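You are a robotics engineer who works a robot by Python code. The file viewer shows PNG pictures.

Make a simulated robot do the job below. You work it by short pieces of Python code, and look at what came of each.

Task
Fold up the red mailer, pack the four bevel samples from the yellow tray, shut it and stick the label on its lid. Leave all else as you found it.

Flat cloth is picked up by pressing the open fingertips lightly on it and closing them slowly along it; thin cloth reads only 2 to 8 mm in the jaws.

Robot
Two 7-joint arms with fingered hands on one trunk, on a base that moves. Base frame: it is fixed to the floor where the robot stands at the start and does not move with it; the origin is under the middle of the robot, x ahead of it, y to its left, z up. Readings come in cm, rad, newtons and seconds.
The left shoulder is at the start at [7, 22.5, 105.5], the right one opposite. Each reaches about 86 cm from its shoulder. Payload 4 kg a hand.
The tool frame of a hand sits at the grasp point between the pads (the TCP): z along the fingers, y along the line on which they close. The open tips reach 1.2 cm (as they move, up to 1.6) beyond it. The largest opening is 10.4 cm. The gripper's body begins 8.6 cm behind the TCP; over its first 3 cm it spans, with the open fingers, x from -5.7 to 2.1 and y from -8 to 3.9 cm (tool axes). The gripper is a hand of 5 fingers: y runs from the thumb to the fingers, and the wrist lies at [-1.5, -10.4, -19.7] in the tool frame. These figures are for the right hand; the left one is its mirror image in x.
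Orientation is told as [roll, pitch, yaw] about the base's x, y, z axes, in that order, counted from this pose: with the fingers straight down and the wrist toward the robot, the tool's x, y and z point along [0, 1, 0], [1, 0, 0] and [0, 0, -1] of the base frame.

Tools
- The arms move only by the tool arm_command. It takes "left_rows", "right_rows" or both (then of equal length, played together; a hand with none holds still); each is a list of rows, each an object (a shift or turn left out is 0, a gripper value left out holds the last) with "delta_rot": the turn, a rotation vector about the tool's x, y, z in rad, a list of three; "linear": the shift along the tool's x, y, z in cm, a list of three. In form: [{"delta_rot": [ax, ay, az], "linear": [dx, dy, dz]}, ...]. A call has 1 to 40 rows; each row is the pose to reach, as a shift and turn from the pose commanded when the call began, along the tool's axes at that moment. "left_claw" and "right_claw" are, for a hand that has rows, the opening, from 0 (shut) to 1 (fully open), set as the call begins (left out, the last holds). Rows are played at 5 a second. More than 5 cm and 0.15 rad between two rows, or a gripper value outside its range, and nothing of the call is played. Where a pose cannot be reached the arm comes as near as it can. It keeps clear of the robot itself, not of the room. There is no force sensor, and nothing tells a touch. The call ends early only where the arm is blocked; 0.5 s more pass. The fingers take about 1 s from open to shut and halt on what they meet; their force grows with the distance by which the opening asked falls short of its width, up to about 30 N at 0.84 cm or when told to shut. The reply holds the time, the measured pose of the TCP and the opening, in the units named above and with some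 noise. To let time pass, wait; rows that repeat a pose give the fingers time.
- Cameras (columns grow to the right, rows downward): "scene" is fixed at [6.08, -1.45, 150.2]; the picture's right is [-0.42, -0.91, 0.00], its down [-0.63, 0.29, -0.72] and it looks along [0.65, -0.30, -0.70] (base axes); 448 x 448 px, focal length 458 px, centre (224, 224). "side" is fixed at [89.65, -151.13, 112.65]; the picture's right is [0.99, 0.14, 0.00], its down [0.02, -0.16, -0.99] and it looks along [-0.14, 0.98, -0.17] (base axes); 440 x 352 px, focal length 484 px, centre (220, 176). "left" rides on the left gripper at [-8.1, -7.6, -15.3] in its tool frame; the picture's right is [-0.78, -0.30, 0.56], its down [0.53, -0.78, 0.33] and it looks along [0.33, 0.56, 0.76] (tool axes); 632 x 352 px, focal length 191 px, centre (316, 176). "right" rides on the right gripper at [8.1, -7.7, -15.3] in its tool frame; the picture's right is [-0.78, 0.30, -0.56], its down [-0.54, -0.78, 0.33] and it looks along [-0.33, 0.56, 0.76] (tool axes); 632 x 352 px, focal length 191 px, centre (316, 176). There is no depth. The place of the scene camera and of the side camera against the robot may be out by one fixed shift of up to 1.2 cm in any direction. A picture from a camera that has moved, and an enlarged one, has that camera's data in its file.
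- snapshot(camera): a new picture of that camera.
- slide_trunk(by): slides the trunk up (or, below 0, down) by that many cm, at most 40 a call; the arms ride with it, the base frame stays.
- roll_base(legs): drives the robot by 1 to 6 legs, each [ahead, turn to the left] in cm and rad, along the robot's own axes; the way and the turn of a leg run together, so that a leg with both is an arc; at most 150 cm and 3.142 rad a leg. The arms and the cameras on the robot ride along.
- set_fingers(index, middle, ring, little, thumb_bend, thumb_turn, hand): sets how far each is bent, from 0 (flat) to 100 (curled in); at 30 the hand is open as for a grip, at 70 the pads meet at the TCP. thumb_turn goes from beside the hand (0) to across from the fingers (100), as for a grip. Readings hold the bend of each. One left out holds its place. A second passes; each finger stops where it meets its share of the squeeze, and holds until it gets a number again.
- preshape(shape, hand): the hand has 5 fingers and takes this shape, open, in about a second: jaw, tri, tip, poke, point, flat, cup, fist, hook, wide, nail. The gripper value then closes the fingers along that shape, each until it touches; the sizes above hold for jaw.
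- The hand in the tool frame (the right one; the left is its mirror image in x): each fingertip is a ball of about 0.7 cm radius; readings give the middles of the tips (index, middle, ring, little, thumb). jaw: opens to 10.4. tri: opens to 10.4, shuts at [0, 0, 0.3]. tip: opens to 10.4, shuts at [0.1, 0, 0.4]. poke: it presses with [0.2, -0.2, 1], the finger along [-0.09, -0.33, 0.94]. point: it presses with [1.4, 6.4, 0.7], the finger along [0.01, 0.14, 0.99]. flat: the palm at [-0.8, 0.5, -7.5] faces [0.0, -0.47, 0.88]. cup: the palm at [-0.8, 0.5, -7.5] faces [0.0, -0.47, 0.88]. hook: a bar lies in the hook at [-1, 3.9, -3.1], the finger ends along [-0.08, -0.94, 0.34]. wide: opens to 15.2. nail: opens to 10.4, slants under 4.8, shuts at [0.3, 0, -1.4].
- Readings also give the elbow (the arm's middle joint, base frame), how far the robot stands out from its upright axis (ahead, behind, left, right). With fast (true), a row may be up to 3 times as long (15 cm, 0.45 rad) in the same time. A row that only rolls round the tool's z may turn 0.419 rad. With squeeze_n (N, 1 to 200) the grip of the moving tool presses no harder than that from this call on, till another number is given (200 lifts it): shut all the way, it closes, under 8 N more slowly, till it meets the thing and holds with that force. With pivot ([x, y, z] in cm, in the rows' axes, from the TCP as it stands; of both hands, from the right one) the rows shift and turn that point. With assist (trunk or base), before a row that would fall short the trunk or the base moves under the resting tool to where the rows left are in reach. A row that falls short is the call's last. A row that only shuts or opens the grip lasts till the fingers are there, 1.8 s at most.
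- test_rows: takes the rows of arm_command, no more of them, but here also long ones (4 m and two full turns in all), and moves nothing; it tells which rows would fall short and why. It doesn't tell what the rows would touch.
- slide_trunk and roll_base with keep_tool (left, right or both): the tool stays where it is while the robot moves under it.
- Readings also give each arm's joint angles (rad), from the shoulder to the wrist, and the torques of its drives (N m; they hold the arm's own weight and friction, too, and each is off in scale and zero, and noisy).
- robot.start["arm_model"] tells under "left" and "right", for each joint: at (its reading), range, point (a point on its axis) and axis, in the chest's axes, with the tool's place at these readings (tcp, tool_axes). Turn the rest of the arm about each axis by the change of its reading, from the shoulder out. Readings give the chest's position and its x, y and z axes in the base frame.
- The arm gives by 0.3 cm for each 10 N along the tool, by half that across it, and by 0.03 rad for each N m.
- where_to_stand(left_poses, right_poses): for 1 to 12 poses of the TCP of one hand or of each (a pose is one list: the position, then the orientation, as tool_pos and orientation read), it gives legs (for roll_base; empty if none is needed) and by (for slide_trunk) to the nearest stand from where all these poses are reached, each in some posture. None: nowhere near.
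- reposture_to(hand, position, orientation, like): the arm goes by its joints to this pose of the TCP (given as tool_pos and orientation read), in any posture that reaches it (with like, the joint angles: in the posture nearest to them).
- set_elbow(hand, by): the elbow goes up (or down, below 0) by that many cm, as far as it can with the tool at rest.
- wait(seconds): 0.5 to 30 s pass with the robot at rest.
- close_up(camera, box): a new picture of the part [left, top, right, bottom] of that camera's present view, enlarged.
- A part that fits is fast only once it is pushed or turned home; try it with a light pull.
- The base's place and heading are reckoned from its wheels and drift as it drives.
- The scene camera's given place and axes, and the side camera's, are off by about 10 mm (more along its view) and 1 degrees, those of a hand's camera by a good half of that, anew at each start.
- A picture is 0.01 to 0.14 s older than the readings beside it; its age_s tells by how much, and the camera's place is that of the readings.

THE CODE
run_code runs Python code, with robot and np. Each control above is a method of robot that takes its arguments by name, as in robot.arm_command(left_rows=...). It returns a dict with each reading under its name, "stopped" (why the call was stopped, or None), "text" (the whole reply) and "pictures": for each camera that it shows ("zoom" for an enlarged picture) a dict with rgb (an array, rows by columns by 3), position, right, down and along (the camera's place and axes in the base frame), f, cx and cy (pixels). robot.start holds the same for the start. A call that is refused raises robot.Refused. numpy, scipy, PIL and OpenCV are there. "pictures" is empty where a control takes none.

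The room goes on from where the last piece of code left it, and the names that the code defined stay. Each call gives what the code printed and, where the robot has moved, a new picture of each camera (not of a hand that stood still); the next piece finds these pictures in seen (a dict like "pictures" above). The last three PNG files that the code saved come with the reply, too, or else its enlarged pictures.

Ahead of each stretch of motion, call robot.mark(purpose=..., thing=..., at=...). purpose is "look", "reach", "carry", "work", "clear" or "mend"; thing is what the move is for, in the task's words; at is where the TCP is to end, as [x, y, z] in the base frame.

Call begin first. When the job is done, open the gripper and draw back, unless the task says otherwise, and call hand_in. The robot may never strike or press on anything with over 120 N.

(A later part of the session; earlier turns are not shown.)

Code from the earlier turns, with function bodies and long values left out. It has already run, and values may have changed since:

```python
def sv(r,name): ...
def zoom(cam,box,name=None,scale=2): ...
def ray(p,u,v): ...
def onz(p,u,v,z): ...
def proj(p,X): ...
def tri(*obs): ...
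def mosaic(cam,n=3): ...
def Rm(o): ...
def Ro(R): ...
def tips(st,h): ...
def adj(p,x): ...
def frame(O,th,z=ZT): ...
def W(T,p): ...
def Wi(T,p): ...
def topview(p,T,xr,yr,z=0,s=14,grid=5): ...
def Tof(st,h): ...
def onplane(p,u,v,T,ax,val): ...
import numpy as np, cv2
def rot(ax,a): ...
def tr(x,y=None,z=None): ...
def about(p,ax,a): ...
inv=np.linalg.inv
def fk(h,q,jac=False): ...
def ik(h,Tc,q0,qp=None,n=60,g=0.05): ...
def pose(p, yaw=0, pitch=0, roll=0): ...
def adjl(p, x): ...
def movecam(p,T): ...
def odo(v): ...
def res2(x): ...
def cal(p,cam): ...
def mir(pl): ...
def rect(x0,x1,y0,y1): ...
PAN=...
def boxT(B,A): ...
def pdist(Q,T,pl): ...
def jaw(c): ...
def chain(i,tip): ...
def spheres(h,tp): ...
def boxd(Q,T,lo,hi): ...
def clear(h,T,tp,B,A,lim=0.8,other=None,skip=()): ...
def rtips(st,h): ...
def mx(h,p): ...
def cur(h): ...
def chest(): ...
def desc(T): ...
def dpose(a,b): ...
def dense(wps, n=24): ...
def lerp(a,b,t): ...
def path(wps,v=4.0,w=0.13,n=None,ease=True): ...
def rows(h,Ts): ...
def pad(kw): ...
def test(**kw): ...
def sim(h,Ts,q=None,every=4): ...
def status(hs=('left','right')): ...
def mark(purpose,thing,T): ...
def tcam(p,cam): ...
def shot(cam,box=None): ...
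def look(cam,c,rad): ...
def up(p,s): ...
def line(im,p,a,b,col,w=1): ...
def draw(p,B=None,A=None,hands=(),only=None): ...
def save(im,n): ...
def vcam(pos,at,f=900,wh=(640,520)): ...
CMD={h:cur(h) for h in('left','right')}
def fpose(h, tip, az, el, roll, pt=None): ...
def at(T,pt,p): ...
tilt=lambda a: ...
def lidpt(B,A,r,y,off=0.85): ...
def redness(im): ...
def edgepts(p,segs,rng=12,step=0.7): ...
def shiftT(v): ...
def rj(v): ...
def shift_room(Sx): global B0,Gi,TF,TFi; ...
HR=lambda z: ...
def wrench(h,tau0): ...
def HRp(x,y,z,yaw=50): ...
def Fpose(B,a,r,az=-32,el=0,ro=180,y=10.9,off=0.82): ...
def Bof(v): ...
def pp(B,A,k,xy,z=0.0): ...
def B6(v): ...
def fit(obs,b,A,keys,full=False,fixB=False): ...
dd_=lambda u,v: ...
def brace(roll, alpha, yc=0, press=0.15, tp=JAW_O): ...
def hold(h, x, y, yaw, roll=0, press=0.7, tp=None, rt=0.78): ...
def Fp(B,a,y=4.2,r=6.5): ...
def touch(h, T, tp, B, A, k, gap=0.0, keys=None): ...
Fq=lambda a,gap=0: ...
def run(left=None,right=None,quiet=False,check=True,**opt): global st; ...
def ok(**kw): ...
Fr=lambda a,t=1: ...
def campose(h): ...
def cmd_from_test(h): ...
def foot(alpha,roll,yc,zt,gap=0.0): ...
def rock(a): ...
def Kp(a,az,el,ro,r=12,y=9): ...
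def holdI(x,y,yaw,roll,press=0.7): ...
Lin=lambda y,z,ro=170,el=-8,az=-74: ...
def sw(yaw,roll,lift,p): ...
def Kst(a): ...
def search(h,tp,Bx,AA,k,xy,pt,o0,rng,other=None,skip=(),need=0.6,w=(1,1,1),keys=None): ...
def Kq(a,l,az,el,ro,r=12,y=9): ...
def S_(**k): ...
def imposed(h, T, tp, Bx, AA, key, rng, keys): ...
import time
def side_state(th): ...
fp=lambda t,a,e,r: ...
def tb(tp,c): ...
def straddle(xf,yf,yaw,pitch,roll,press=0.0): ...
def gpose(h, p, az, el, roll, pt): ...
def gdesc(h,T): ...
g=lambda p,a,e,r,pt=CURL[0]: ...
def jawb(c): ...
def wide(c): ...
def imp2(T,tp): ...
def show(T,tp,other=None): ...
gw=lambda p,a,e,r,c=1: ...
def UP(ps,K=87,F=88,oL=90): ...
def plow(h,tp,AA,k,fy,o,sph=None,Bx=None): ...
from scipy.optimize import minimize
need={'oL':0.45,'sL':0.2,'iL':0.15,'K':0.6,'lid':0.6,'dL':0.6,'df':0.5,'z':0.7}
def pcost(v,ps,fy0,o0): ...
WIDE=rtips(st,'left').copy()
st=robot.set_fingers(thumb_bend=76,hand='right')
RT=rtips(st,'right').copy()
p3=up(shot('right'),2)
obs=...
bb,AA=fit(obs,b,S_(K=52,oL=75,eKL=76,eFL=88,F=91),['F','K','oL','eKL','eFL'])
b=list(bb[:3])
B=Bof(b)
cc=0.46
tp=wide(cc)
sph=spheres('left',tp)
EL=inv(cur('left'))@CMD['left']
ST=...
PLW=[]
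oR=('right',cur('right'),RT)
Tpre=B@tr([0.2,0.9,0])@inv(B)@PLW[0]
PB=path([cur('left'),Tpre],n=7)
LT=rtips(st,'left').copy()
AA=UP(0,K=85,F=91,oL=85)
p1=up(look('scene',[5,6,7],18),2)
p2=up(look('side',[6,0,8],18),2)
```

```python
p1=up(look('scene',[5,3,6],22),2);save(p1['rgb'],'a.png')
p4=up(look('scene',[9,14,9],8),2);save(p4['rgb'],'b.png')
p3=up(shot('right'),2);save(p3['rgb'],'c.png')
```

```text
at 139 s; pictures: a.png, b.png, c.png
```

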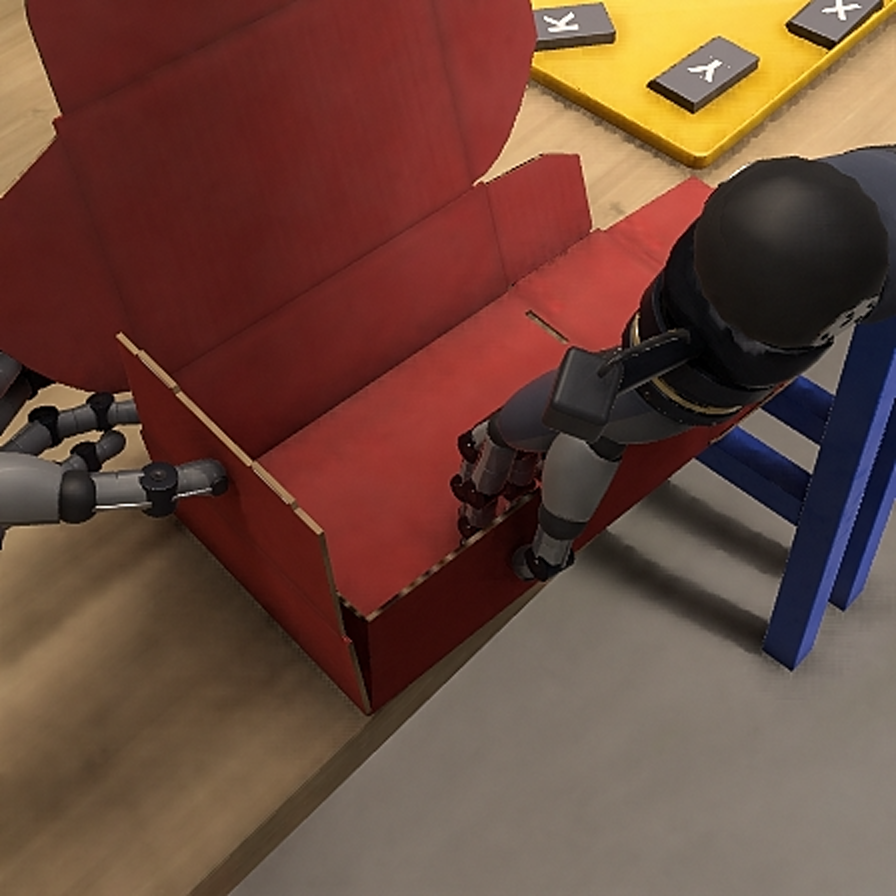

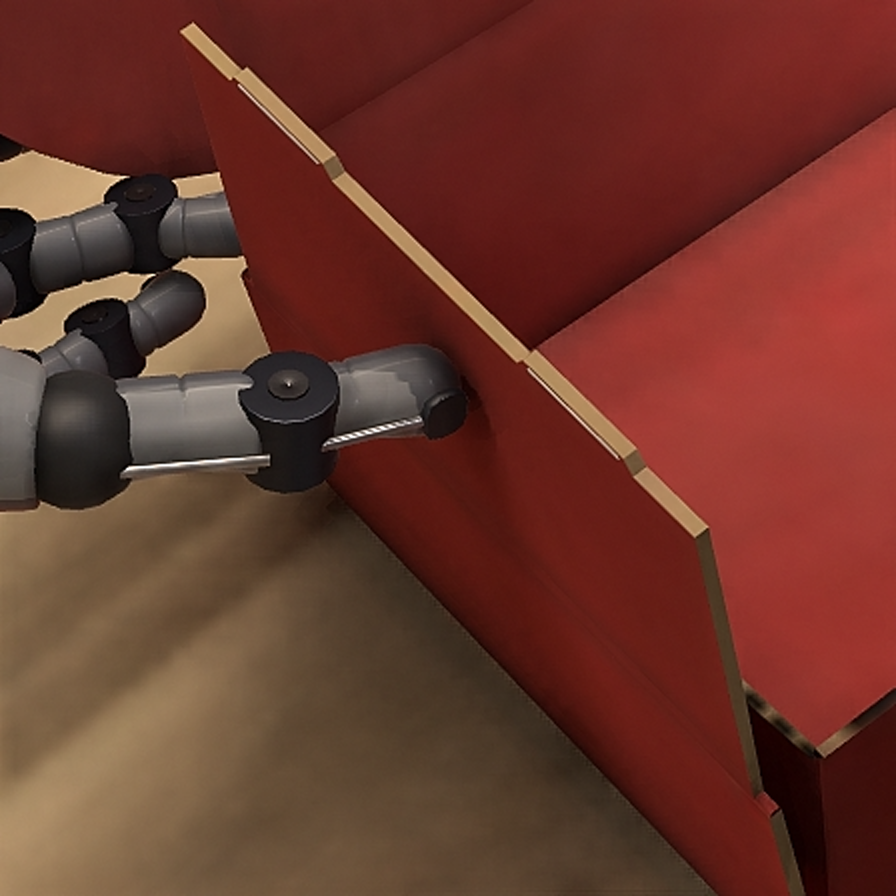

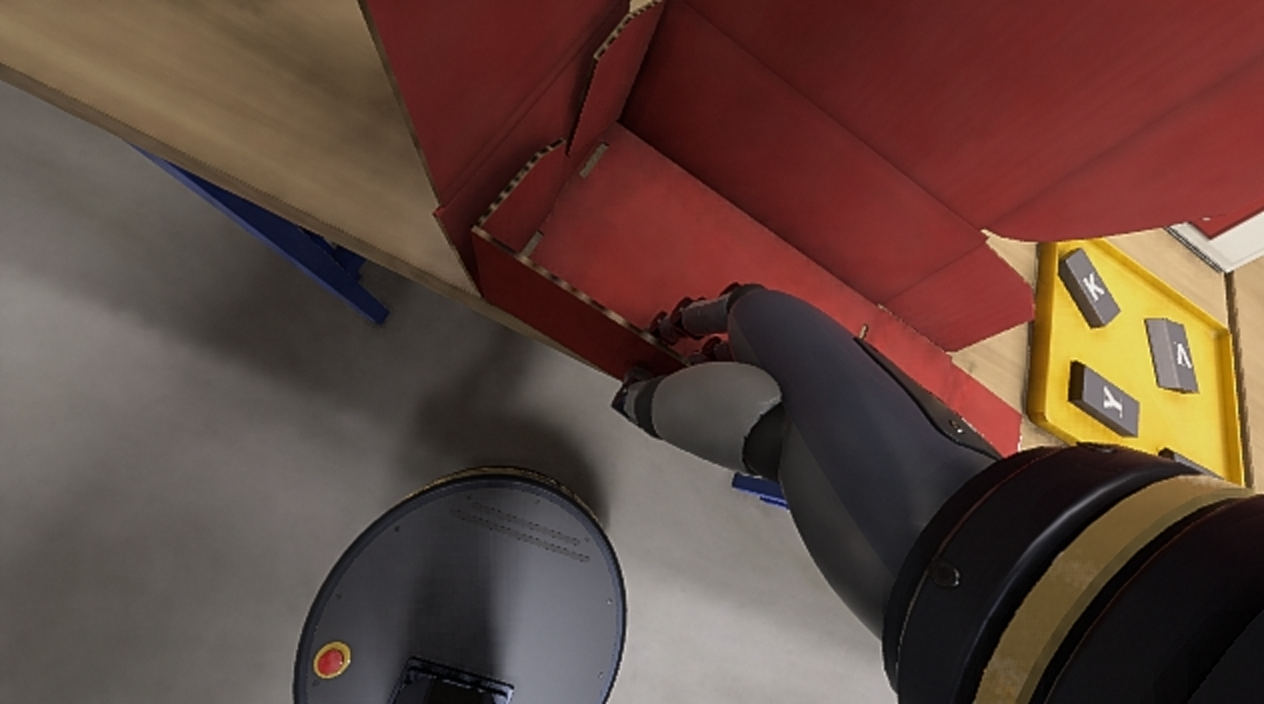

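```python
obs=[(p1,'F',(-15.25,11.85),(369,618)),(p1,'base',(7.8,-12.05),(511,287)),(p1,'iR',(7.08,-27.62),(694,177)),(p1,'eKR',(13.4,-19.03),(579,155)),(p1,'iL',(7.08,27.62),(119,335)),(p1,'iL',(-7.08,27.62),(323,533)),(p1,'oL',(-7.8,19.7),(351,641)),(p1,'lid',(30.2,11),(55,119)),(p1,'base',(-7.7,12.0),(369,712)),
(p2,'iR',(-7.08,-27.62),(276,658)),(p2,'iL',(-7.08,27.62),(322,176)),(p2,'iL',(7.08,27.62),(578,174)),(p2,'eKL',(7.95,18.9),(476,402)),
(p3,'F',(-15.25,11.85),(475,230)),(p3,'base',(7.8,-12.05),(880,305)),(p3,'base',(7.65,11.95),(617,121)),(p3,'oL',(-7.8,19.7),(435,212)),(p3,'eFL',(-13.4,19.03),(563,141)),(p3,'lid',(15.5,-11),(984,232))]
bb,AA=fit(obs,b,S_(K=72,oL=85,eKL=85,eFL=90,F=91),['F','K','oL','eKL','eFL','lid'])
b=list(bb[:3]);B=Bof(b);A0=dict(AA)
status();RT=rtips(st,'right').copy();print(RT.round(2))
print(W(inv(B)@cur('right'),RT).round(2));print(W(inv(B)@cur('left'),mx('left',LT)).round(2))
print(clear('left',cur('left'),LT,B,AA,1.0))
save(draw(p1,B,AA),'a.png')
print(robot.start.keys() if hasattr(robot.start,'keys') else '')
```

```text
b [ 6.64  0.84 -5.37  0.    0.    0.  ] {'F': 91.6, 'K': 72.0, 'lid': -1.8, 'eKL': 79.5, 'eFL': 89.8, 'oL': 83.3} res mm [0.1, 0.4, 0.0, 0.8, 0.5, -0.2, 0.7, -1.1, -0.3, 0.3, -0.9, 0.2, 1.9, -0.8, -0.2, 0.7, 2.2, 0.7, -0.5, -0.0, 0.2, -0.7, -0.7, -1.2, 0.2, 0.3, -0.7, -2.3, 0.9, -0.1, -1.4, -1.5, 2.1, 0.8, 0.7, -1.7, 2.4, -3.4]
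left ([12.53, 13.84, 11.8], [-20.1, -11.9, -83.7]) err [-0.14  0.18  0.18] [-0.5 -1.3  0.2] open 11.32 [14.0, 23.0, 43.0, 43.0, 36.0, 98.0] 
   q [0.449, 0.674, -0.422, 1.501, 2.033, -1.082, 0.356] tau [12.49, 4.98, 4.44, 5.62, 1.36, -0.09, -0.21] elb [-20.  42.  12.] 
   tips [[20.81, 12.28, 10.87], [18.98, 11.92, 9.2], [16.05, 12.84, 8.27], [16.39, 14.31, 6.82], [7.75, 15.23, 12.81]]
right ([-3.7, 3.64, 3.46], [-1.3, -17.4, 12.0]) err [-0.04  0.08  0.61] [-0.1 -2.6 -0.1] open 2.64 [31.0, 20.0, 30.0, 30.0, 99.0, 77.0] 
   q [0.688, 0.279, -1.14, 2.168, 0.499, -1.866, 1.508] tau [7.98, 2.05, 2.34, 0.89, 0.72, -0.32, 0.1] elb [-11. -29.  11.] 
   tips [[1.93, 4.17, 1.56], [3.46, 2.41, 1.05], [1.77, 0.86, 1.1], [1.84, -1.13, 2.71], [-1.51, 4.37, 3.9]]
[[ 0.62  5.93  0.27]
 [-1.08  7.57 -0.07]
 [-2.72  5.98  0.03]
 [-4.34  5.61 -1.91]
 [ 0.99  1.94 -0.89]]
[[-5.    2.88  1.56]
 [-3.32  1.26  1.05]
 [-4.85 -0.44  1.1 ]
 [-4.59 -2.41  2.71]
 [-8.44  2.75  3.9 ]]
[[13.04 12.71 10.87]
 [11.25 12.19  9.2 ]
 [ 8.25 12.83  8.27]
 [ 8.44 14.33  6.82]
 [-0.24 14.43 12.81]]
{'lid': ('middle2', 0.49), 'eKL': ('ring2', 0.13), 'dL': ('index0', -0.43), 'oL': ('ring2', -0.08), 'sL': ('ring2', 0.1), 'iL': ('thumb2', -0.02)}
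dict_keys(['stopped', 'text', 'time_s', 'left_tool_pos', 'left_orientation', 'left_opening', 'left_shape', 'left_bend', 'left_fingertips', 'left_joint angles', 'left_joint torques', 'left_elbow', 'right_tool_pos', 'right_orientation', 'right_opening', 'right_shape', 'right_bend', 'right_fingertips', 'right_joint angles', 'right_joint torques', 'right_elbow', 'trunk travel left (down, up)', 'robot x, y, heading', 'stands out', 'chest position', 'chest axes', 'pictures', 'arm_model'])
at 139 s; pictures: a.png
```

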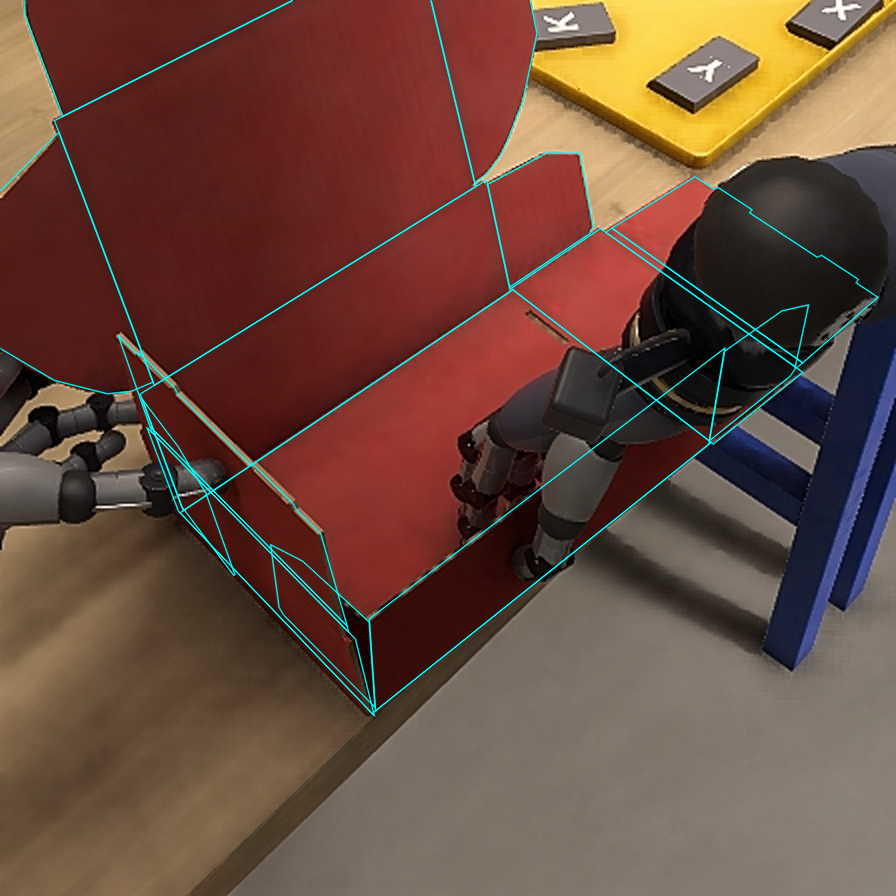

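```python
SH=np.array([[0.6,4.1,0.42],[-1.1,7.2,0.0],[-2.78,7.2,-0.5],[-4.6,7.3,-3.0],[0,-5.07,0.34]])
T1=B@tr([0.2,1.6,-0.7])@inv(B)@cur('left')
for u in(0,0.25,0.5,0.75,1):
    t=LT*(1-u)+SH*u
    k=imposed('left',T1,np.vstack([t[:1],SH[1:4]+[0,2,0],t[4:]]),B,S_(),'K',np.arange(60,92,1.),['K','lid','dL'])
    K_=k[0]+1
    C,Rr,N=spheres('left',t);m=np.array([str(n)[:4] in('ring','litt') for n in N]);Ts=boxT(B,S_(K=K_));P=W(T1,C)
    print(u,k,W(inv(B)@T1,mx('left',t))[:4].round(1).tolist(),{kk:round(float((pdist(P[m],Ts[kk],PAN[kk][3])-Rr[m]).min()),2) for kk in('dL','K','eKL','oL')})
sph=spheres('left',SH)
def pcost(v,ps,fy0,o0):
    T,res,ct=plow('left',SH,UP(ps,K=86.5,F=91),'iL',v[3],v[:3],sph)
    return (np.linalg.norm(v[:3]-o0)/40)**2+sum(max(0,need[k]-x[1]) for k,x in res.items())*3+max(0,5.5-ct[2][2])*0.3+max(0,ct[2][1]-10.6)+0.3*(v[3]-fy0)**2
need['dL']=0.75
t0=time.time();ST=[];o0=np.array([-106.,-6,14])
for ps,fy in[(0,24.6),(25,24.2),(50,23.7),(72,23.2),(90,22.9)]:
    best=min((minimize(pcost,list(s)+[fy],args=(ps,fy,o0),method='Nelder-Mead',options=dict(maxfev=130,initial_simplex=np.array(list(s)+[fy])+np.vstack([np.zeros(4),np.diag([6,5,6,-0.4])]))) for s in(o0,o0+[4,-8,8])),key=lambda r:r.fun)
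    v=best.x;T,res,ct=plow('left',SH,UP(ps,K=86.5,F=91),'iL',v[3],v[:3],sph);ST.append((ps,v[3],tuple(v[:3])));o0=v[:3]
    print(ps,round(best.fun,2),v.round(1),{k:(str(x[0]),x[1]) for k,x in res.items() if x[1]<1.0},ct[0],str(ct[1]),ct[2],W(inv(B)@T,mx('left',SH))[[0,4]].round(1).tolist())
```

```text
0 (np.float64(67.0), 'dL', np.str_('index1')) [[13.2, 14.3, 10.2], [11.4, 13.8, 8.5], [8.5, 14.4, 7.6], [8.6, 15.9, 6.1]] {'dL': 1.44, 'K': 2.48, 'eKL': 1.34, 'oL': 0.81}
0.25 (np.float64(71.0), 'dL', np.str_('index2')) [[12.1, 14.1, 10.3], [11.5, 13.7, 8.5], [9.2, 14.4, 7.4], [9.4, 16.2, 6.0]] {'dL': 0.96, 'K': 1.84, 'eKL': 1.52, 'oL': 1.18}
0.5 (np.float64(77.0), 'dL', np.str_('index2')) [[11.0, 13.9, 10.5], [11.5, 13.6, 8.5], [9.9, 14.3, 7.3], [10.2, 16.4, 5.8]] {'dL': 0.82, 'K': 1.75, 'eKL': 1.76, 'oL': 1.71}
0.75 (np.float64(83.0), 'dL', np.str_('index2')) [[9.8, 13.8, 10.6], [11.5, 13.6, 8.5], [10.6, 14.3, 7.1], [11.0, 16.6, 5.6]] {'dL': 1.9, 'K': 2.46, 'eKL': 2.46, 'oL': 2.32}
1 (np.float64(89.0), 'dL', np.str_('index2')) [[8.7, 13.6, 10.8], [11.5, 13.5, 8.5], [11.3, 14.2, 7.0], [11.8, 16.9, 5.4]] {'dL': 3.33, 'K': 3.56, 'eKL': 3.56, 'oL': 2.96}
0 0.0 [-106.    -6.    14.    24.6] {'df': ('index2', 0.93)} lid index2 [ 9.2 10.5 11. ] [[9.2, 10.5, 11.0], [0.5, 12.9, 12.6]]
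25 0.03 [-102.7   -1.9   18.3   24.1] {'dL': ('palm', 0.75)} lid index2 [9.1 9.1 9.8] [[9.1, 9.1, 9.8], [0.5, 11.1, 12.1]]
50 0.01 [-100.4    0.8   20.8   23.6] {'dL': ('palm', 0.75)} lid index2 [9.  8.1 8.4] [[9.0, 8.1, 8.4], [0.4, 9.8, 11.1]]
72 0.0 [-100.4    0.4   19.7   23.2] {'sL': ('thumb1', 0.88), 'iL': ('thumb1', 0.65), 'dL': ('palm', 0.98), 'z': ('table', 0.7)} K index2 [8.9 7.5 7.4] [[8.9, 7.5, 7.4], [0.2, 9.2, 9.9]]
90 0.02 [-100.    -3.6   16.    22.9] {'oL': ('thumb1', 0.61), 'sL': ('thumb1', 0.2), 'iL': ('thumb1', 0.17), 'dL': ('palm', 0.76), 'z': ('table', 0.7)} K index2 [8.9 7.5 7.1] [[8.9, 7.5, 7.1], [0.0, 9.0, 9.0]]
at 139 s; pictures: none, as the robot has not moved
```

```python
EL=inv(cur('left'))@CMD['left']
T1=B@tr([0.7,1.5,-0.6])@inv(B)@CMD['left']
mark('mend','back wall of the red mailer',T1)
run(left=path([CMD['left'],T1],n=3),quiet=True)
st=robot.set_fingers(index=44,ring=22,little=14,hand='left');status()
LT=rtips(st,'left').copy();RT=rtips(st,'right').copy();print(LT.round(2));print(W(inv(B)@cur('left'),mx('left',LT)).round(2))
AA=S_(K=85,oL=77,eKL=85)
p1=up(look('scene',[5,6,7],20),2);save(draw(p1,B,AA,only=['K','base','F','oL','iL','dL','lid']),'a.png')
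p2=up(look('side',[6,0,8],18),2);save(draw(p2,B,AA,only=['K','base','F','oL','iL','dL','lid','eKR','iR']),'b.png')
```

```text
left ([13.42, 15.22, 11.25], [-20.2, -12.0, -83.5]) err [-0.09  0.13  0.23] [-0.4 -1.3  0. ] open 1.95 [43.0, 50.0, 22.0, 15.0, 82.0, 100.0] 
   q [0.468, 0.667, -0.412, 1.429, 2.049, -1.129, 0.309] tau [11.31, 6.54, 4.51, 4.88, 0.87, -0.01, -0.13] elb [-20.  42.  13.] 
   tips [[17.13, 13.38, 10.9], [16.3, 13.94, 9.45], [19.64, 13.66, 7.09], [19.71, 16.22, 5.52], [14.53, 15.58, 11.43]]
right ([-3.69, 3.59, 3.47], [-1.1, -17.4, 12.1]) err [-0.04  0.04  0.62] [ 0.  -2.6  0. ] open 2.64 [31.0, 20.0, 30.0, 30.0, 100.0, 77.0] 
   q [0.688, 0.279, -1.14, 2.168, 0.501, -1.864, 1.506] tau [7.65, 2.84, 2.56, 1.19, 0.6, -0.49, 0.06] elb [-11. -29.  11.] 
   tips [[1.94, 4.15, 1.56], [3.46, 2.38, 1.05], [1.78, 0.83, 1.1], [1.86, -1.16, 2.7], [-1.51, 4.33, 3.91]]
[[ 0.56  4.1   0.39]
 [-1.07  3.45  0.33]
 [-2.8   7.1  -0.37]
 [-4.77  6.63 -2.59]
 [ 0.29  0.86 -0.76]]
[[ 9.27 13.47 10.9 ]
 [ 8.39 13.95  9.45]
 [11.74 13.98  7.09]
 [11.58 16.54  5.52]
 [ 6.48 15.42 11.43]]
at 141 s; pictures: scene, left, side, a.png, b.png
```

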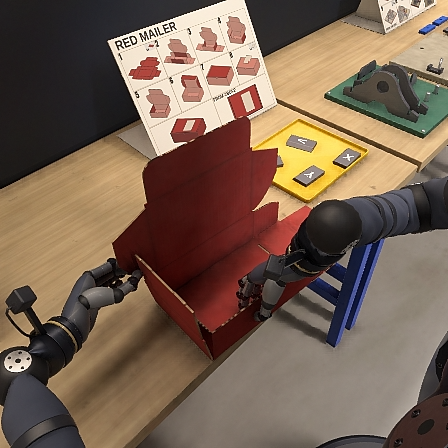

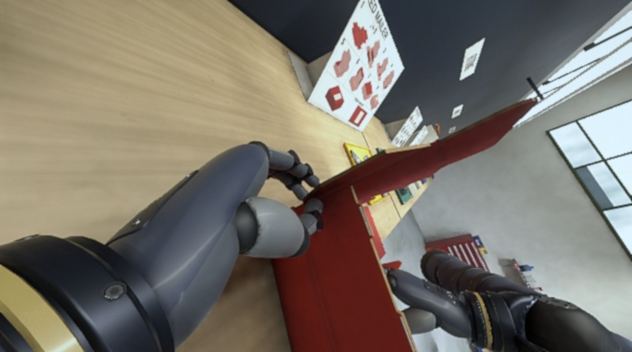

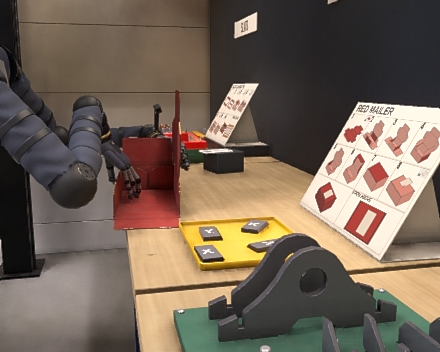

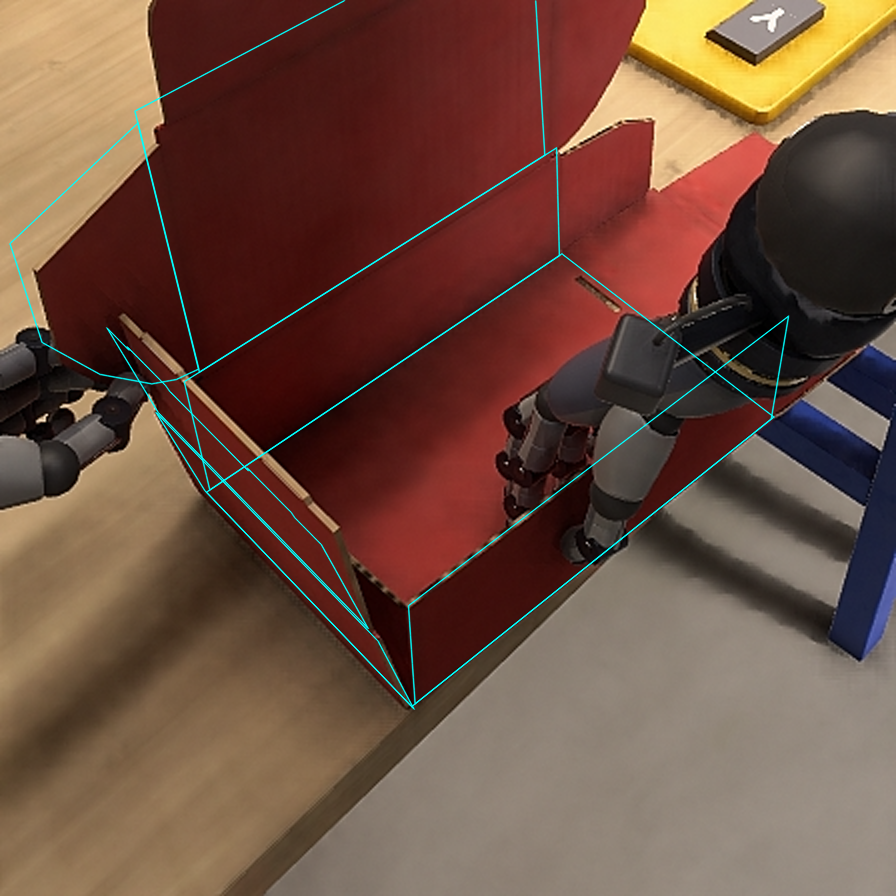

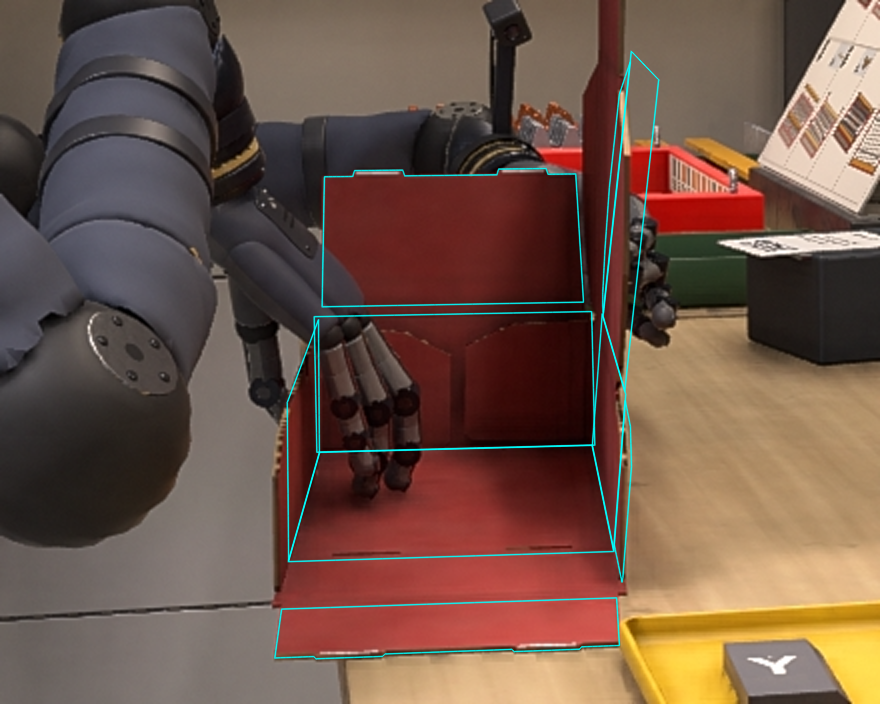

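```python
st=robot.set_fingers(index=44,middle=28,ring=22,little=14,thumb_bend=38,thumb_turn=100,hand='left');status(('left',))
LT=rtips(st,'left').copy();print(LT.round(2));print(W(inv(B)@cur('left'),mx('left',LT)).round(2))
AA=S_(K=84,oL=77,eKL=85)
p1=up(look('scene',[5,6,7],20),2);save(draw(p1,B,AA,only=['K','base','F','oL','iL','dL','lid']),'a.png')
p2=up(look('side',[6,0,8],18),2);save(draw(p2,B,AA,only=['K','base','F','oL','iL','dL','lid','eKR','iR']),'b.png')
```

```text
left ([13.4, 15.2, 11.24], [-20.1, -11.9, -83.7]) err [-0.11  0.11  0.22] [-0.5 -1.3  0.1] open 7.61 [45.0, 28.0, 22.0, 15.0, 38.0, 97.0] 
   q [0.468, 0.667, -0.414, 1.429, 2.049, -1.131, 0.311] tau [12.03, 6.62, 4.89, 4.56, 0.89, -0.04, -0.15] elb [-19.  42.  13.] 
   tips [[16.97, 13.35, 10.96], [18.83, 12.97, 9.0], [19.62, 13.64, 7.09], [19.69, 16.19, 5.51], [8.5, 16.71, 12.32]]
[[ 0.61  3.96  0.44]
 [-0.95  6.2   0.33]
 [-2.8   7.1  -0.37]
 [-4.77  6.63 -2.59]
 [ 0.03 -5.24  0.26]]
[[ 9.12 13.42 10.96]
 [11.   13.22  9.  ]
 [11.73 13.96  7.09]
 [11.56 16.51  5.51]
 [ 0.36 15.98 12.32]]
at 142 s; pictures: scene, left, side, a.png, b.png
```

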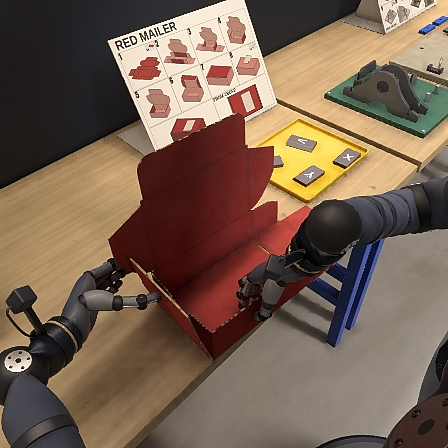

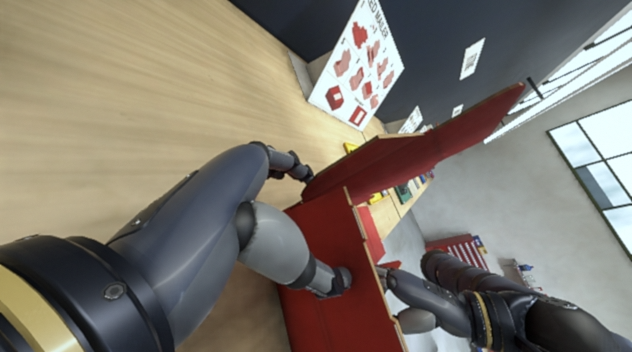

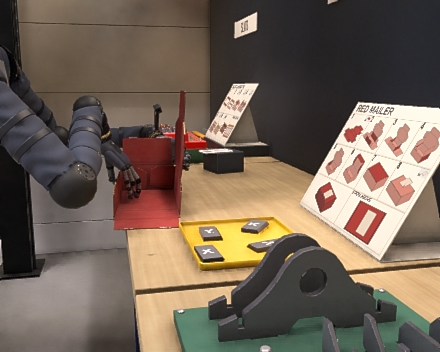

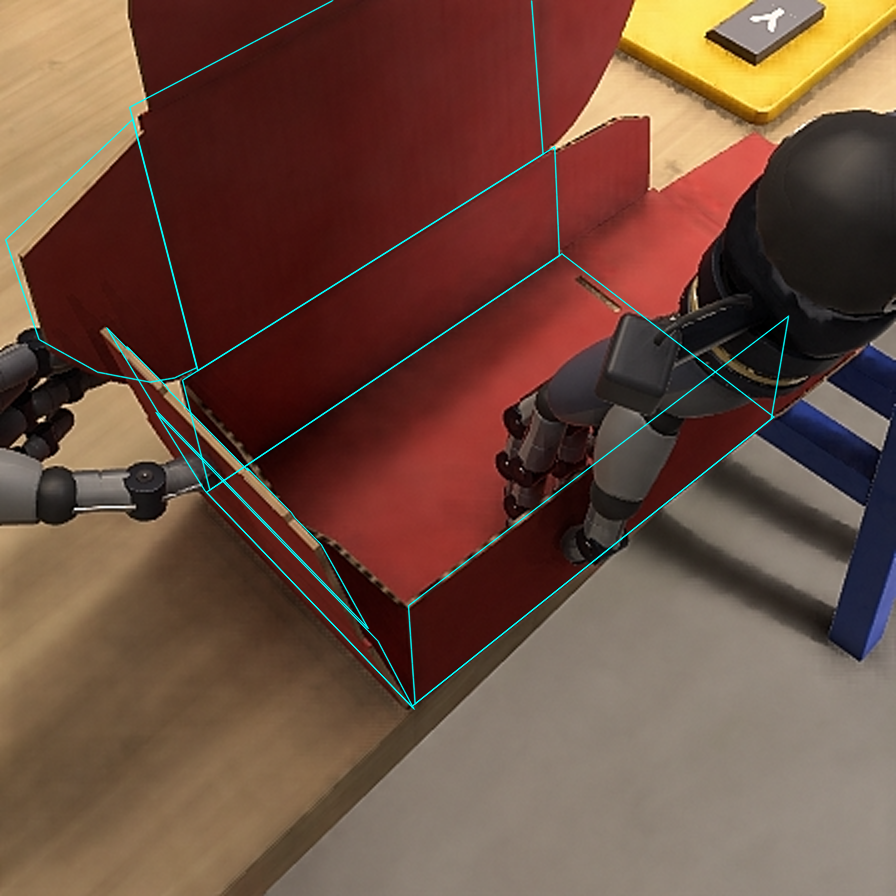

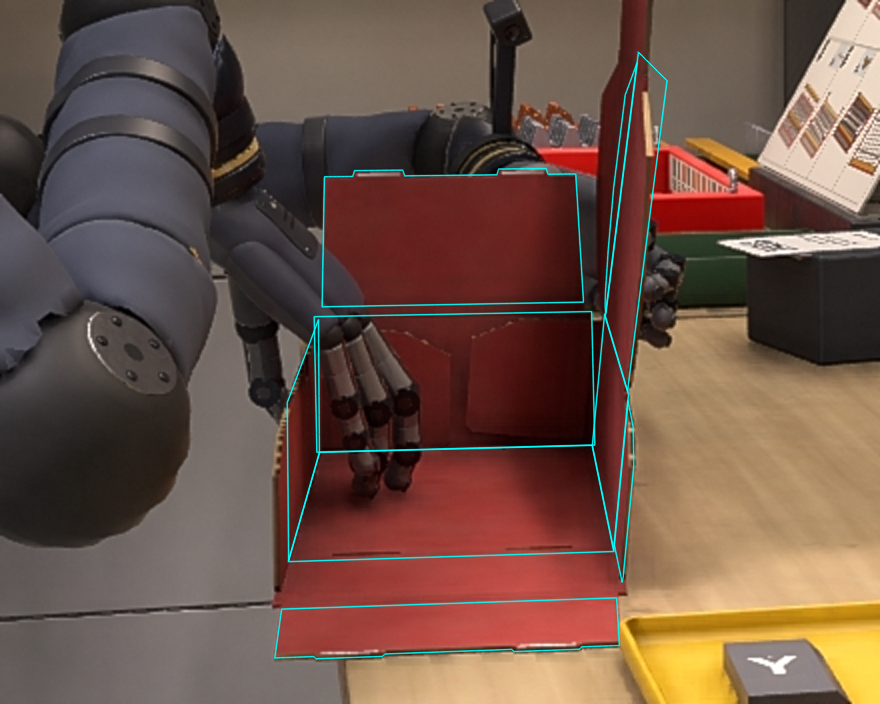

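```python
sph=spheres('left',LT);EL=inv(cur('left'))@CMD['left'];PLW=[];oR=('right',cur('right'),RT)
for ps,fy,o in ST:
    T,res,ct=plow('left',LT,UP(ps,K=87.5,F=91),'iL',fy,o,sph);PLW.append(T);print(ps,{k:(str(x[0]),x[1]) for k,x in res.items() if x[1]<1.0},ct[0],str(ct[1]),ct[2],W(inv(B)@T,mx('left',LT))[[0,4]].round(1).tolist(),clear('right',oR[1],RT,B,UP(ps,K=87.5,F=91),1.2,skip=('base','table','F')))
P=path([cur('left')]+PLW[:3],v=0.9)
print(len(P))
mark('work','left inner wall of the red mailer',P[-1])
run(left=[T@EL for T in P])
LT2=rtips(st,'left').copy();print(W(inv(B)@cur('left'),mx('left',LT2)).round(2))
AA=UP(50,K=87,F=91)
p1=up(look('scene',[5,6,7],20),2);save(draw(p1,B,AA,only=['K','base','F','oL','iL','dL','lid']),'a.png')
p2=up(look('side',[6,0,8],18),2);save(draw(p2,B,AA,only=['K','base','F','oL','iL','dL','lid','eKR','iR']),'b.png')
```

```text
0 {'df': ('index2', 0.98)} lid index2 [ 9.  10.4 11. ] [[9.0, 10.4, 11.0], [0.3, 12.9, 12.6]] {}
25 {'dL': ('palm', 0.77)} lid index2 [9.  9.  9.8] [[9.0, 9.0, 9.8], [0.3, 11.1, 12.1]] {}
50 {'dL': ('palm', 0.77)} lid index2 [8.9 8.  8.4] [[8.9, 8.0, 8.4], [0.2, 9.8, 11.1]] {}
72 {'oL': ('little1', 0.89), 'sL': ('thumb1', 0.89), 'iL': ('thumb1', 0.67), 'z': ('table', 0.68)} K index2 [8.8 7.4 7.4] [[8.8, 7.4, 7.4], [0.1, 9.2, 9.9]] {}
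90 {'oL': ('thumb1', 0.62), 'sL': ('thumb1', 0.21), 'iL': ('thumb1', 0.18), 'dL': ('palm', 0.82), 'z': ('table', 0.61)} K index2 [8.8 7.4 7. ] [[8.8, 7.4, 7.0], [-0.1, 9.0, 9.0]] {'iL': ('index0', 1.02)}
9
t 144.3
left ([12.56, 9.52, 9.28], [-16.5, -21.1, -91.0]) err [-0.08  0.18  0.3 ] [-0.4 -1.  -0. ] open 6.76 [42.0, 28.0, 22.0, 15.0, 44.0, 100.0] 
   q [0.396, 0.63, -0.501, 1.548, 1.984, -0.913, 0.552] tau [8.71, 5.28, 2.87, 4.46, -0.02, -0.34, -0.35] elb [-21.  41.  11.] 
   tips [[16.56, 7.83, 8.44], [17.68, 7.65, 6.16], [18.03, 8.24, 4.1], [17.54, 10.67, 2.4], [8.99, 10.63, 10.51]]
[[ 9.22  7.89  8.44]
 [10.36  7.81  6.16]
 [10.65  8.44  4.1 ]
 [ 9.93 10.8   2.4 ]
 [ 1.43  9.97 10.51]]
at 144 s; pictures: scene, left, side, a.png, b.png
```

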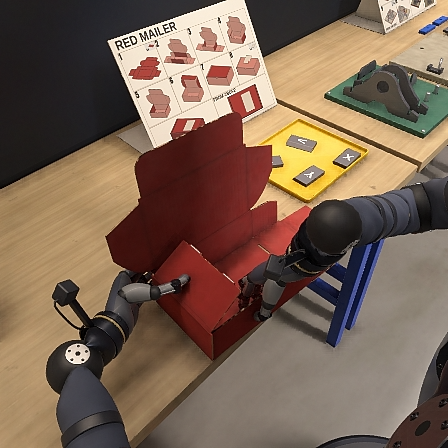

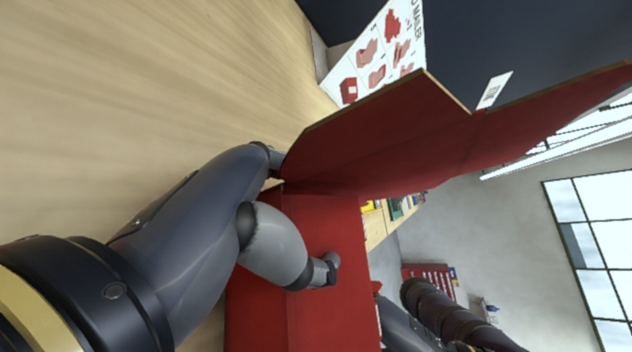

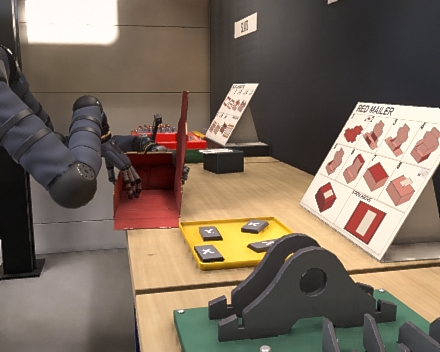

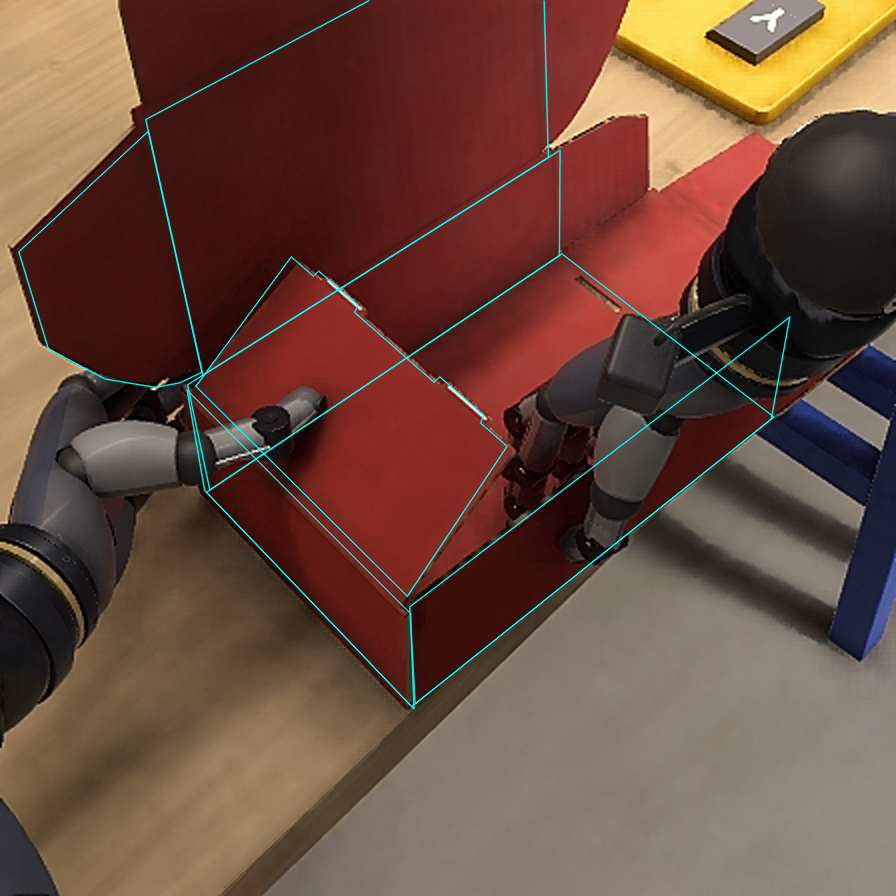

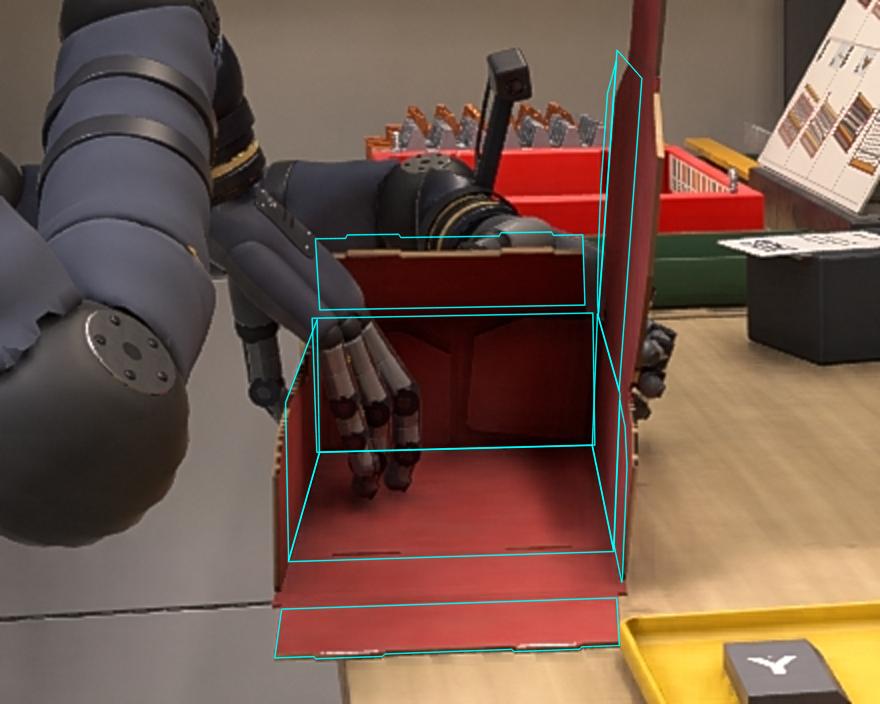

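```python
LT=LT2;sph=spheres('left',LT);EL=inv(cur('left'))@CMD['left'];PLW=[]
for ps,fy,o in[(72,23.2,(-100.4,-1,18.5)),(90,22.9,(-100,-5,15))]:
    T,res,ct=plow('left',LT,UP(ps,K=88,F=91),'iL',fy,o,sph);PLW.append(T);print(ps,{k:(str(x[0]),x[1]) for k,x in res.items() if x[1]<1.0},ct[0],str(ct[1]),ct[2],W(inv(B)@T,mx('left',LT))[[0,4]].round(1).tolist())
P=path([cur('left')]+PLW,v=0.7)
mark('work','left inner wall of the red mailer',P[-1])
run(left=[T@EL for T in P])
LT2=rtips(st,'left').copy();print(W(inv(B)@cur('left'),mx('left',LT2)).round(2))
AA=UP(90,K=87,F=91)
p1=up(look('scene',[5,6,7],18),2);save(draw(p1,B,AA,only=['K','base','F','oL','iL','dL','lid']),'a.png')
p2=up(look('side',[6,4,6],13),2);save(draw(p2,B,AA,only=['base','iL']),'b.png')
```

```text
72 {'oL': ('little1', 0.66), 'iL': ('thumb1', 0.98), 'dL': ('palm', 0.19)} lid index2 [8.8 7.2 8.2] [[8.8, 7.2, 8.2], [0.9, 9.2, 9.9]]
90 {'oL': ('index0', 0.71), 'sL': ('thumb1', 0.56), 'iL': ('thumb1', 0.46), 'dL': ('palm', 0.01)} lid index2 [8.7 7.1 7.8] [[8.7, 7.1, 7.8], [0.7, 9.0, 9.0]]
t 145.4
left ([12.01, 8.66, 8.28], [-13.9, -15.0, -85.3]) err [-0.02  0.08  0.4 ] [-0.8 -0.9  0.1] open 7.96 [45.0, 28.0, 22.0, 15.0, 37.0, 95.0] 
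   q [0.36, 0.625, -0.497, 1.597, 1.92, -0.852, 0.456] tau [8.09, 5.11, 3.33, 4.78, 0.01, -0.03, -0.44] elb [-22.  41.  11.] 
   tips [[15.76, 7.33, 7.77], [17.52, 7.04, 5.74], [18.12, 7.76, 3.78], [17.8, 10.29, 2.18], [6.9, 9.72, 10.14]]
[[ 8.47  7.31  7.77]
 [10.25  7.19  5.74]
 [10.78  7.97  3.78]
 [10.23 10.45  2.18]
 [-0.57  8.86 10.14]]
at 145 s; pictures: scene, left, side, a.png, b.png
```

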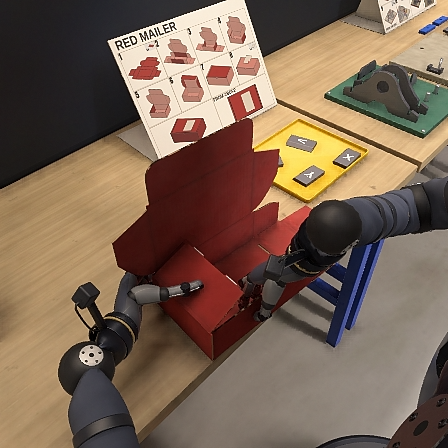

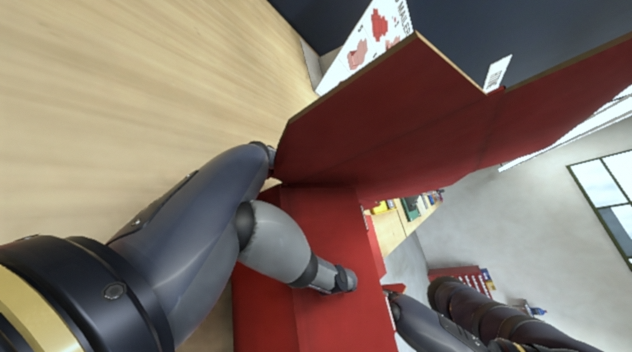

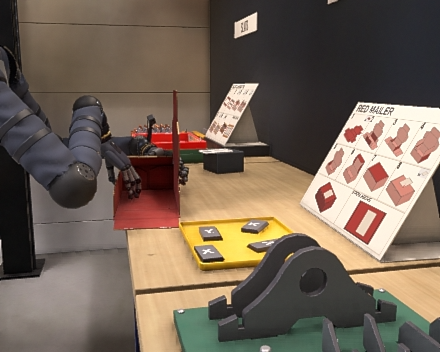

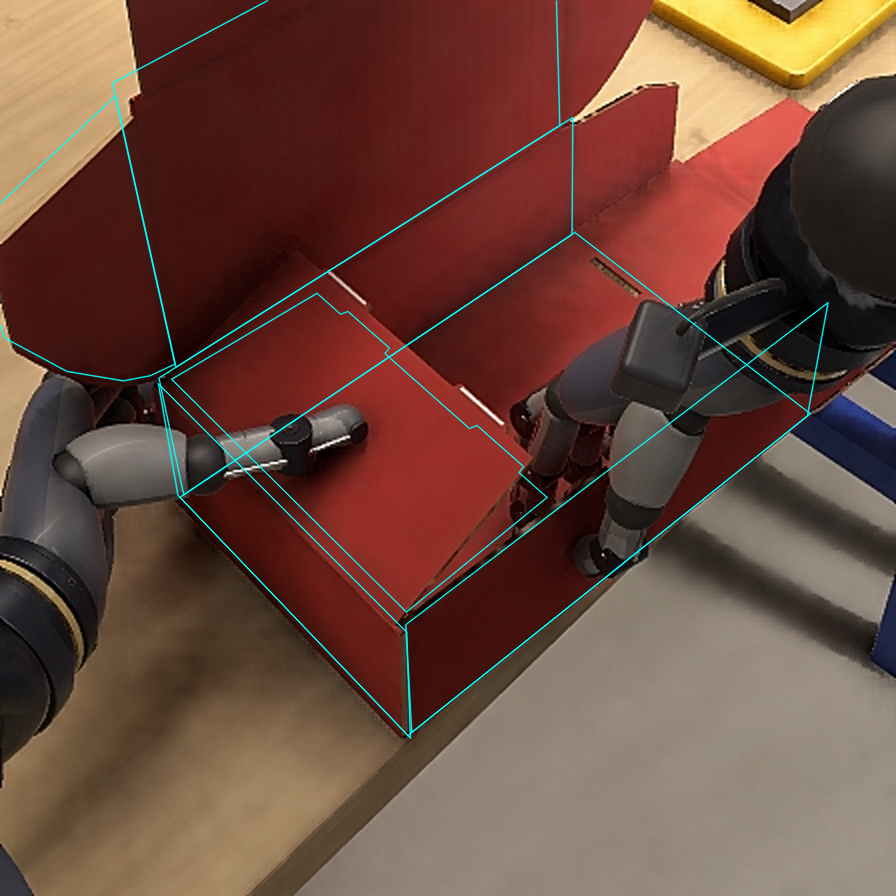

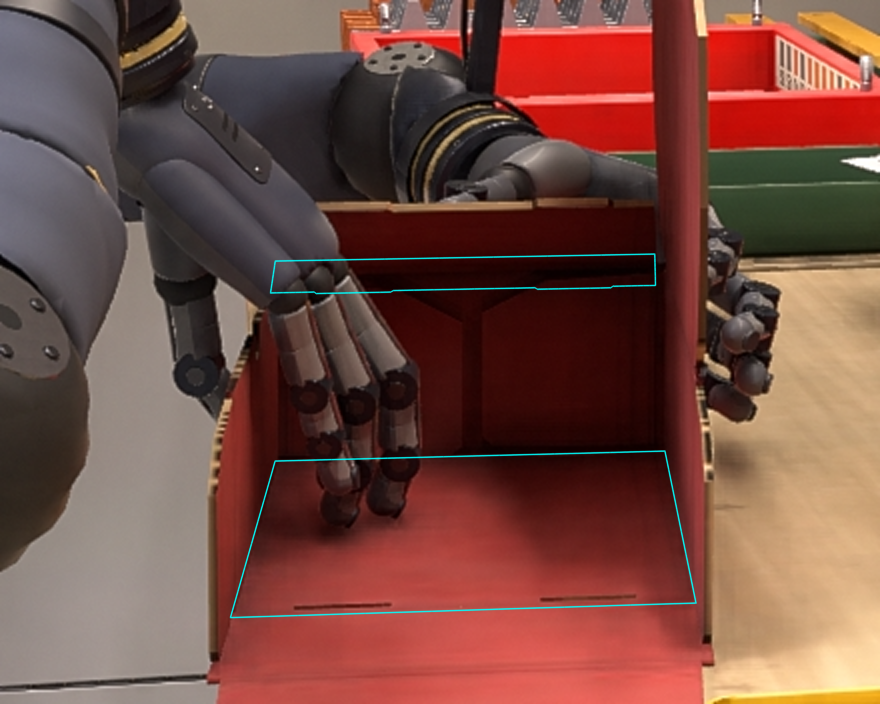

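```python
LT=LT2;Tn=cur('left');print(gdesc('left',Tn),LT.round(2))
print(clear('left',Tn,LT,B,UP(65,K=89.5,F=91),1.0))
for o,pi in[((-99,-14,12),(8.75,7.2,6.4)),((-98,-16,10),(8.75,7.0,6.5)),((-97,-18,12),(8.75,7.0,6.0)),((-97,-20,14),(8.75,7.0,5.6))]:
    T=gpose('left',pi,*o,LT[0]);print(o,W(inv(B)@T,mx('left',LT)).round(1).tolist(),{k:(str(v[0]),v[1]) for k,v in clear('left',T,LT,B,UP(95,K=88,F=91),1.0).items()})
p=up(shot('left'),2);save(draw(p,B,UP(65,K=89.5,F=91),hands=(('left',Tn,LT),)),'a.png')
```

```text
[-99.8  -4.5  15. ] [[ 0.56  3.96  0.35]
 [-0.95  6.2   0.33]
 [-2.8   7.1  -0.37]
 [-4.77  6.63 -2.59]
 [ 0.47 -5.51  0.17]]
{'K': ('index2', -0.07), 'lid': ('index2', -0.07), 'dL': ('palm', 0.07), 'oL': ('index0', 0.96), 'iL': ('thumb2', -0.38)}
(-99, -14, 12) [[8.7, 7.2, 6.4], [10.7, 7.4, 4.5], [11.4, 8.5, 2.8], [10.9, 11.2, 1.5], [-0.5, 8.4, 8.3]] {'K': ('index2', 0.06), 'lid': ('index2', 0.76), 'eKL': ('index0', 0.94), 'dL': ('palm', -0.29), 'oL': ('thumb1', 0.42), 'sL': ('thumb1', -0.03), 'iL': ('thumb2', -0.47), 'table': ('little2', 0.79)}
(-98, -16, 10) [[8.8, 7.0, 6.5], [10.7, 7.3, 4.7], [11.5, 8.4, 3.0], [11.0, 11.1, 1.8], [-0.5, 8.0, 8.0]] {'K': ('index2', 0.06), 'lid': ('index2', 0.68), 'eKL': ('index0', 0.95), 'dL': ('palm', -0.73), 'oL': ('thumb1', 0.41), 'sL': ('thumb1', -0.05), 'iL': ('thumb2', -0.66)}
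(-97, -18, 12) [[8.8, 7.0, 6.0], [10.7, 7.4, 4.2], [11.3, 8.6, 2.5], [10.8, 11.4, 1.4], [-0.5, 7.7, 7.8]] {'K': ('index2', 0.07), 'lid': ('index0', 0.77), 'eKL': ('index0', 0.73), 'dL': ('palm', -0.77), 'oL': ('thumb1', 0.42), 'sL': ('thumb1', -0.03), 'iL': ('thumb2', -0.83), 'table': ('little2', 0.7)}
(-97, -20, 14) [[8.8, 7.0, 5.6], [10.6, 7.5, 3.7], [11.2, 8.8, 2.1], [10.6, 11.6, 1.1], [-0.5, 7.5, 7.7]] {'K': ('index2', 0.09), 'lid': ('index0', 0.77), 'eKL': ('index0', 0.67), 'dL': ('palm', -0.8), 'oL': ('thumb1', 0.5), 'sL': ('thumb1', 0.03), 'iL': ('thumb2', -0.87), 'table': ('little2', 0.42)}
at 145 s; pictures: a.png
```

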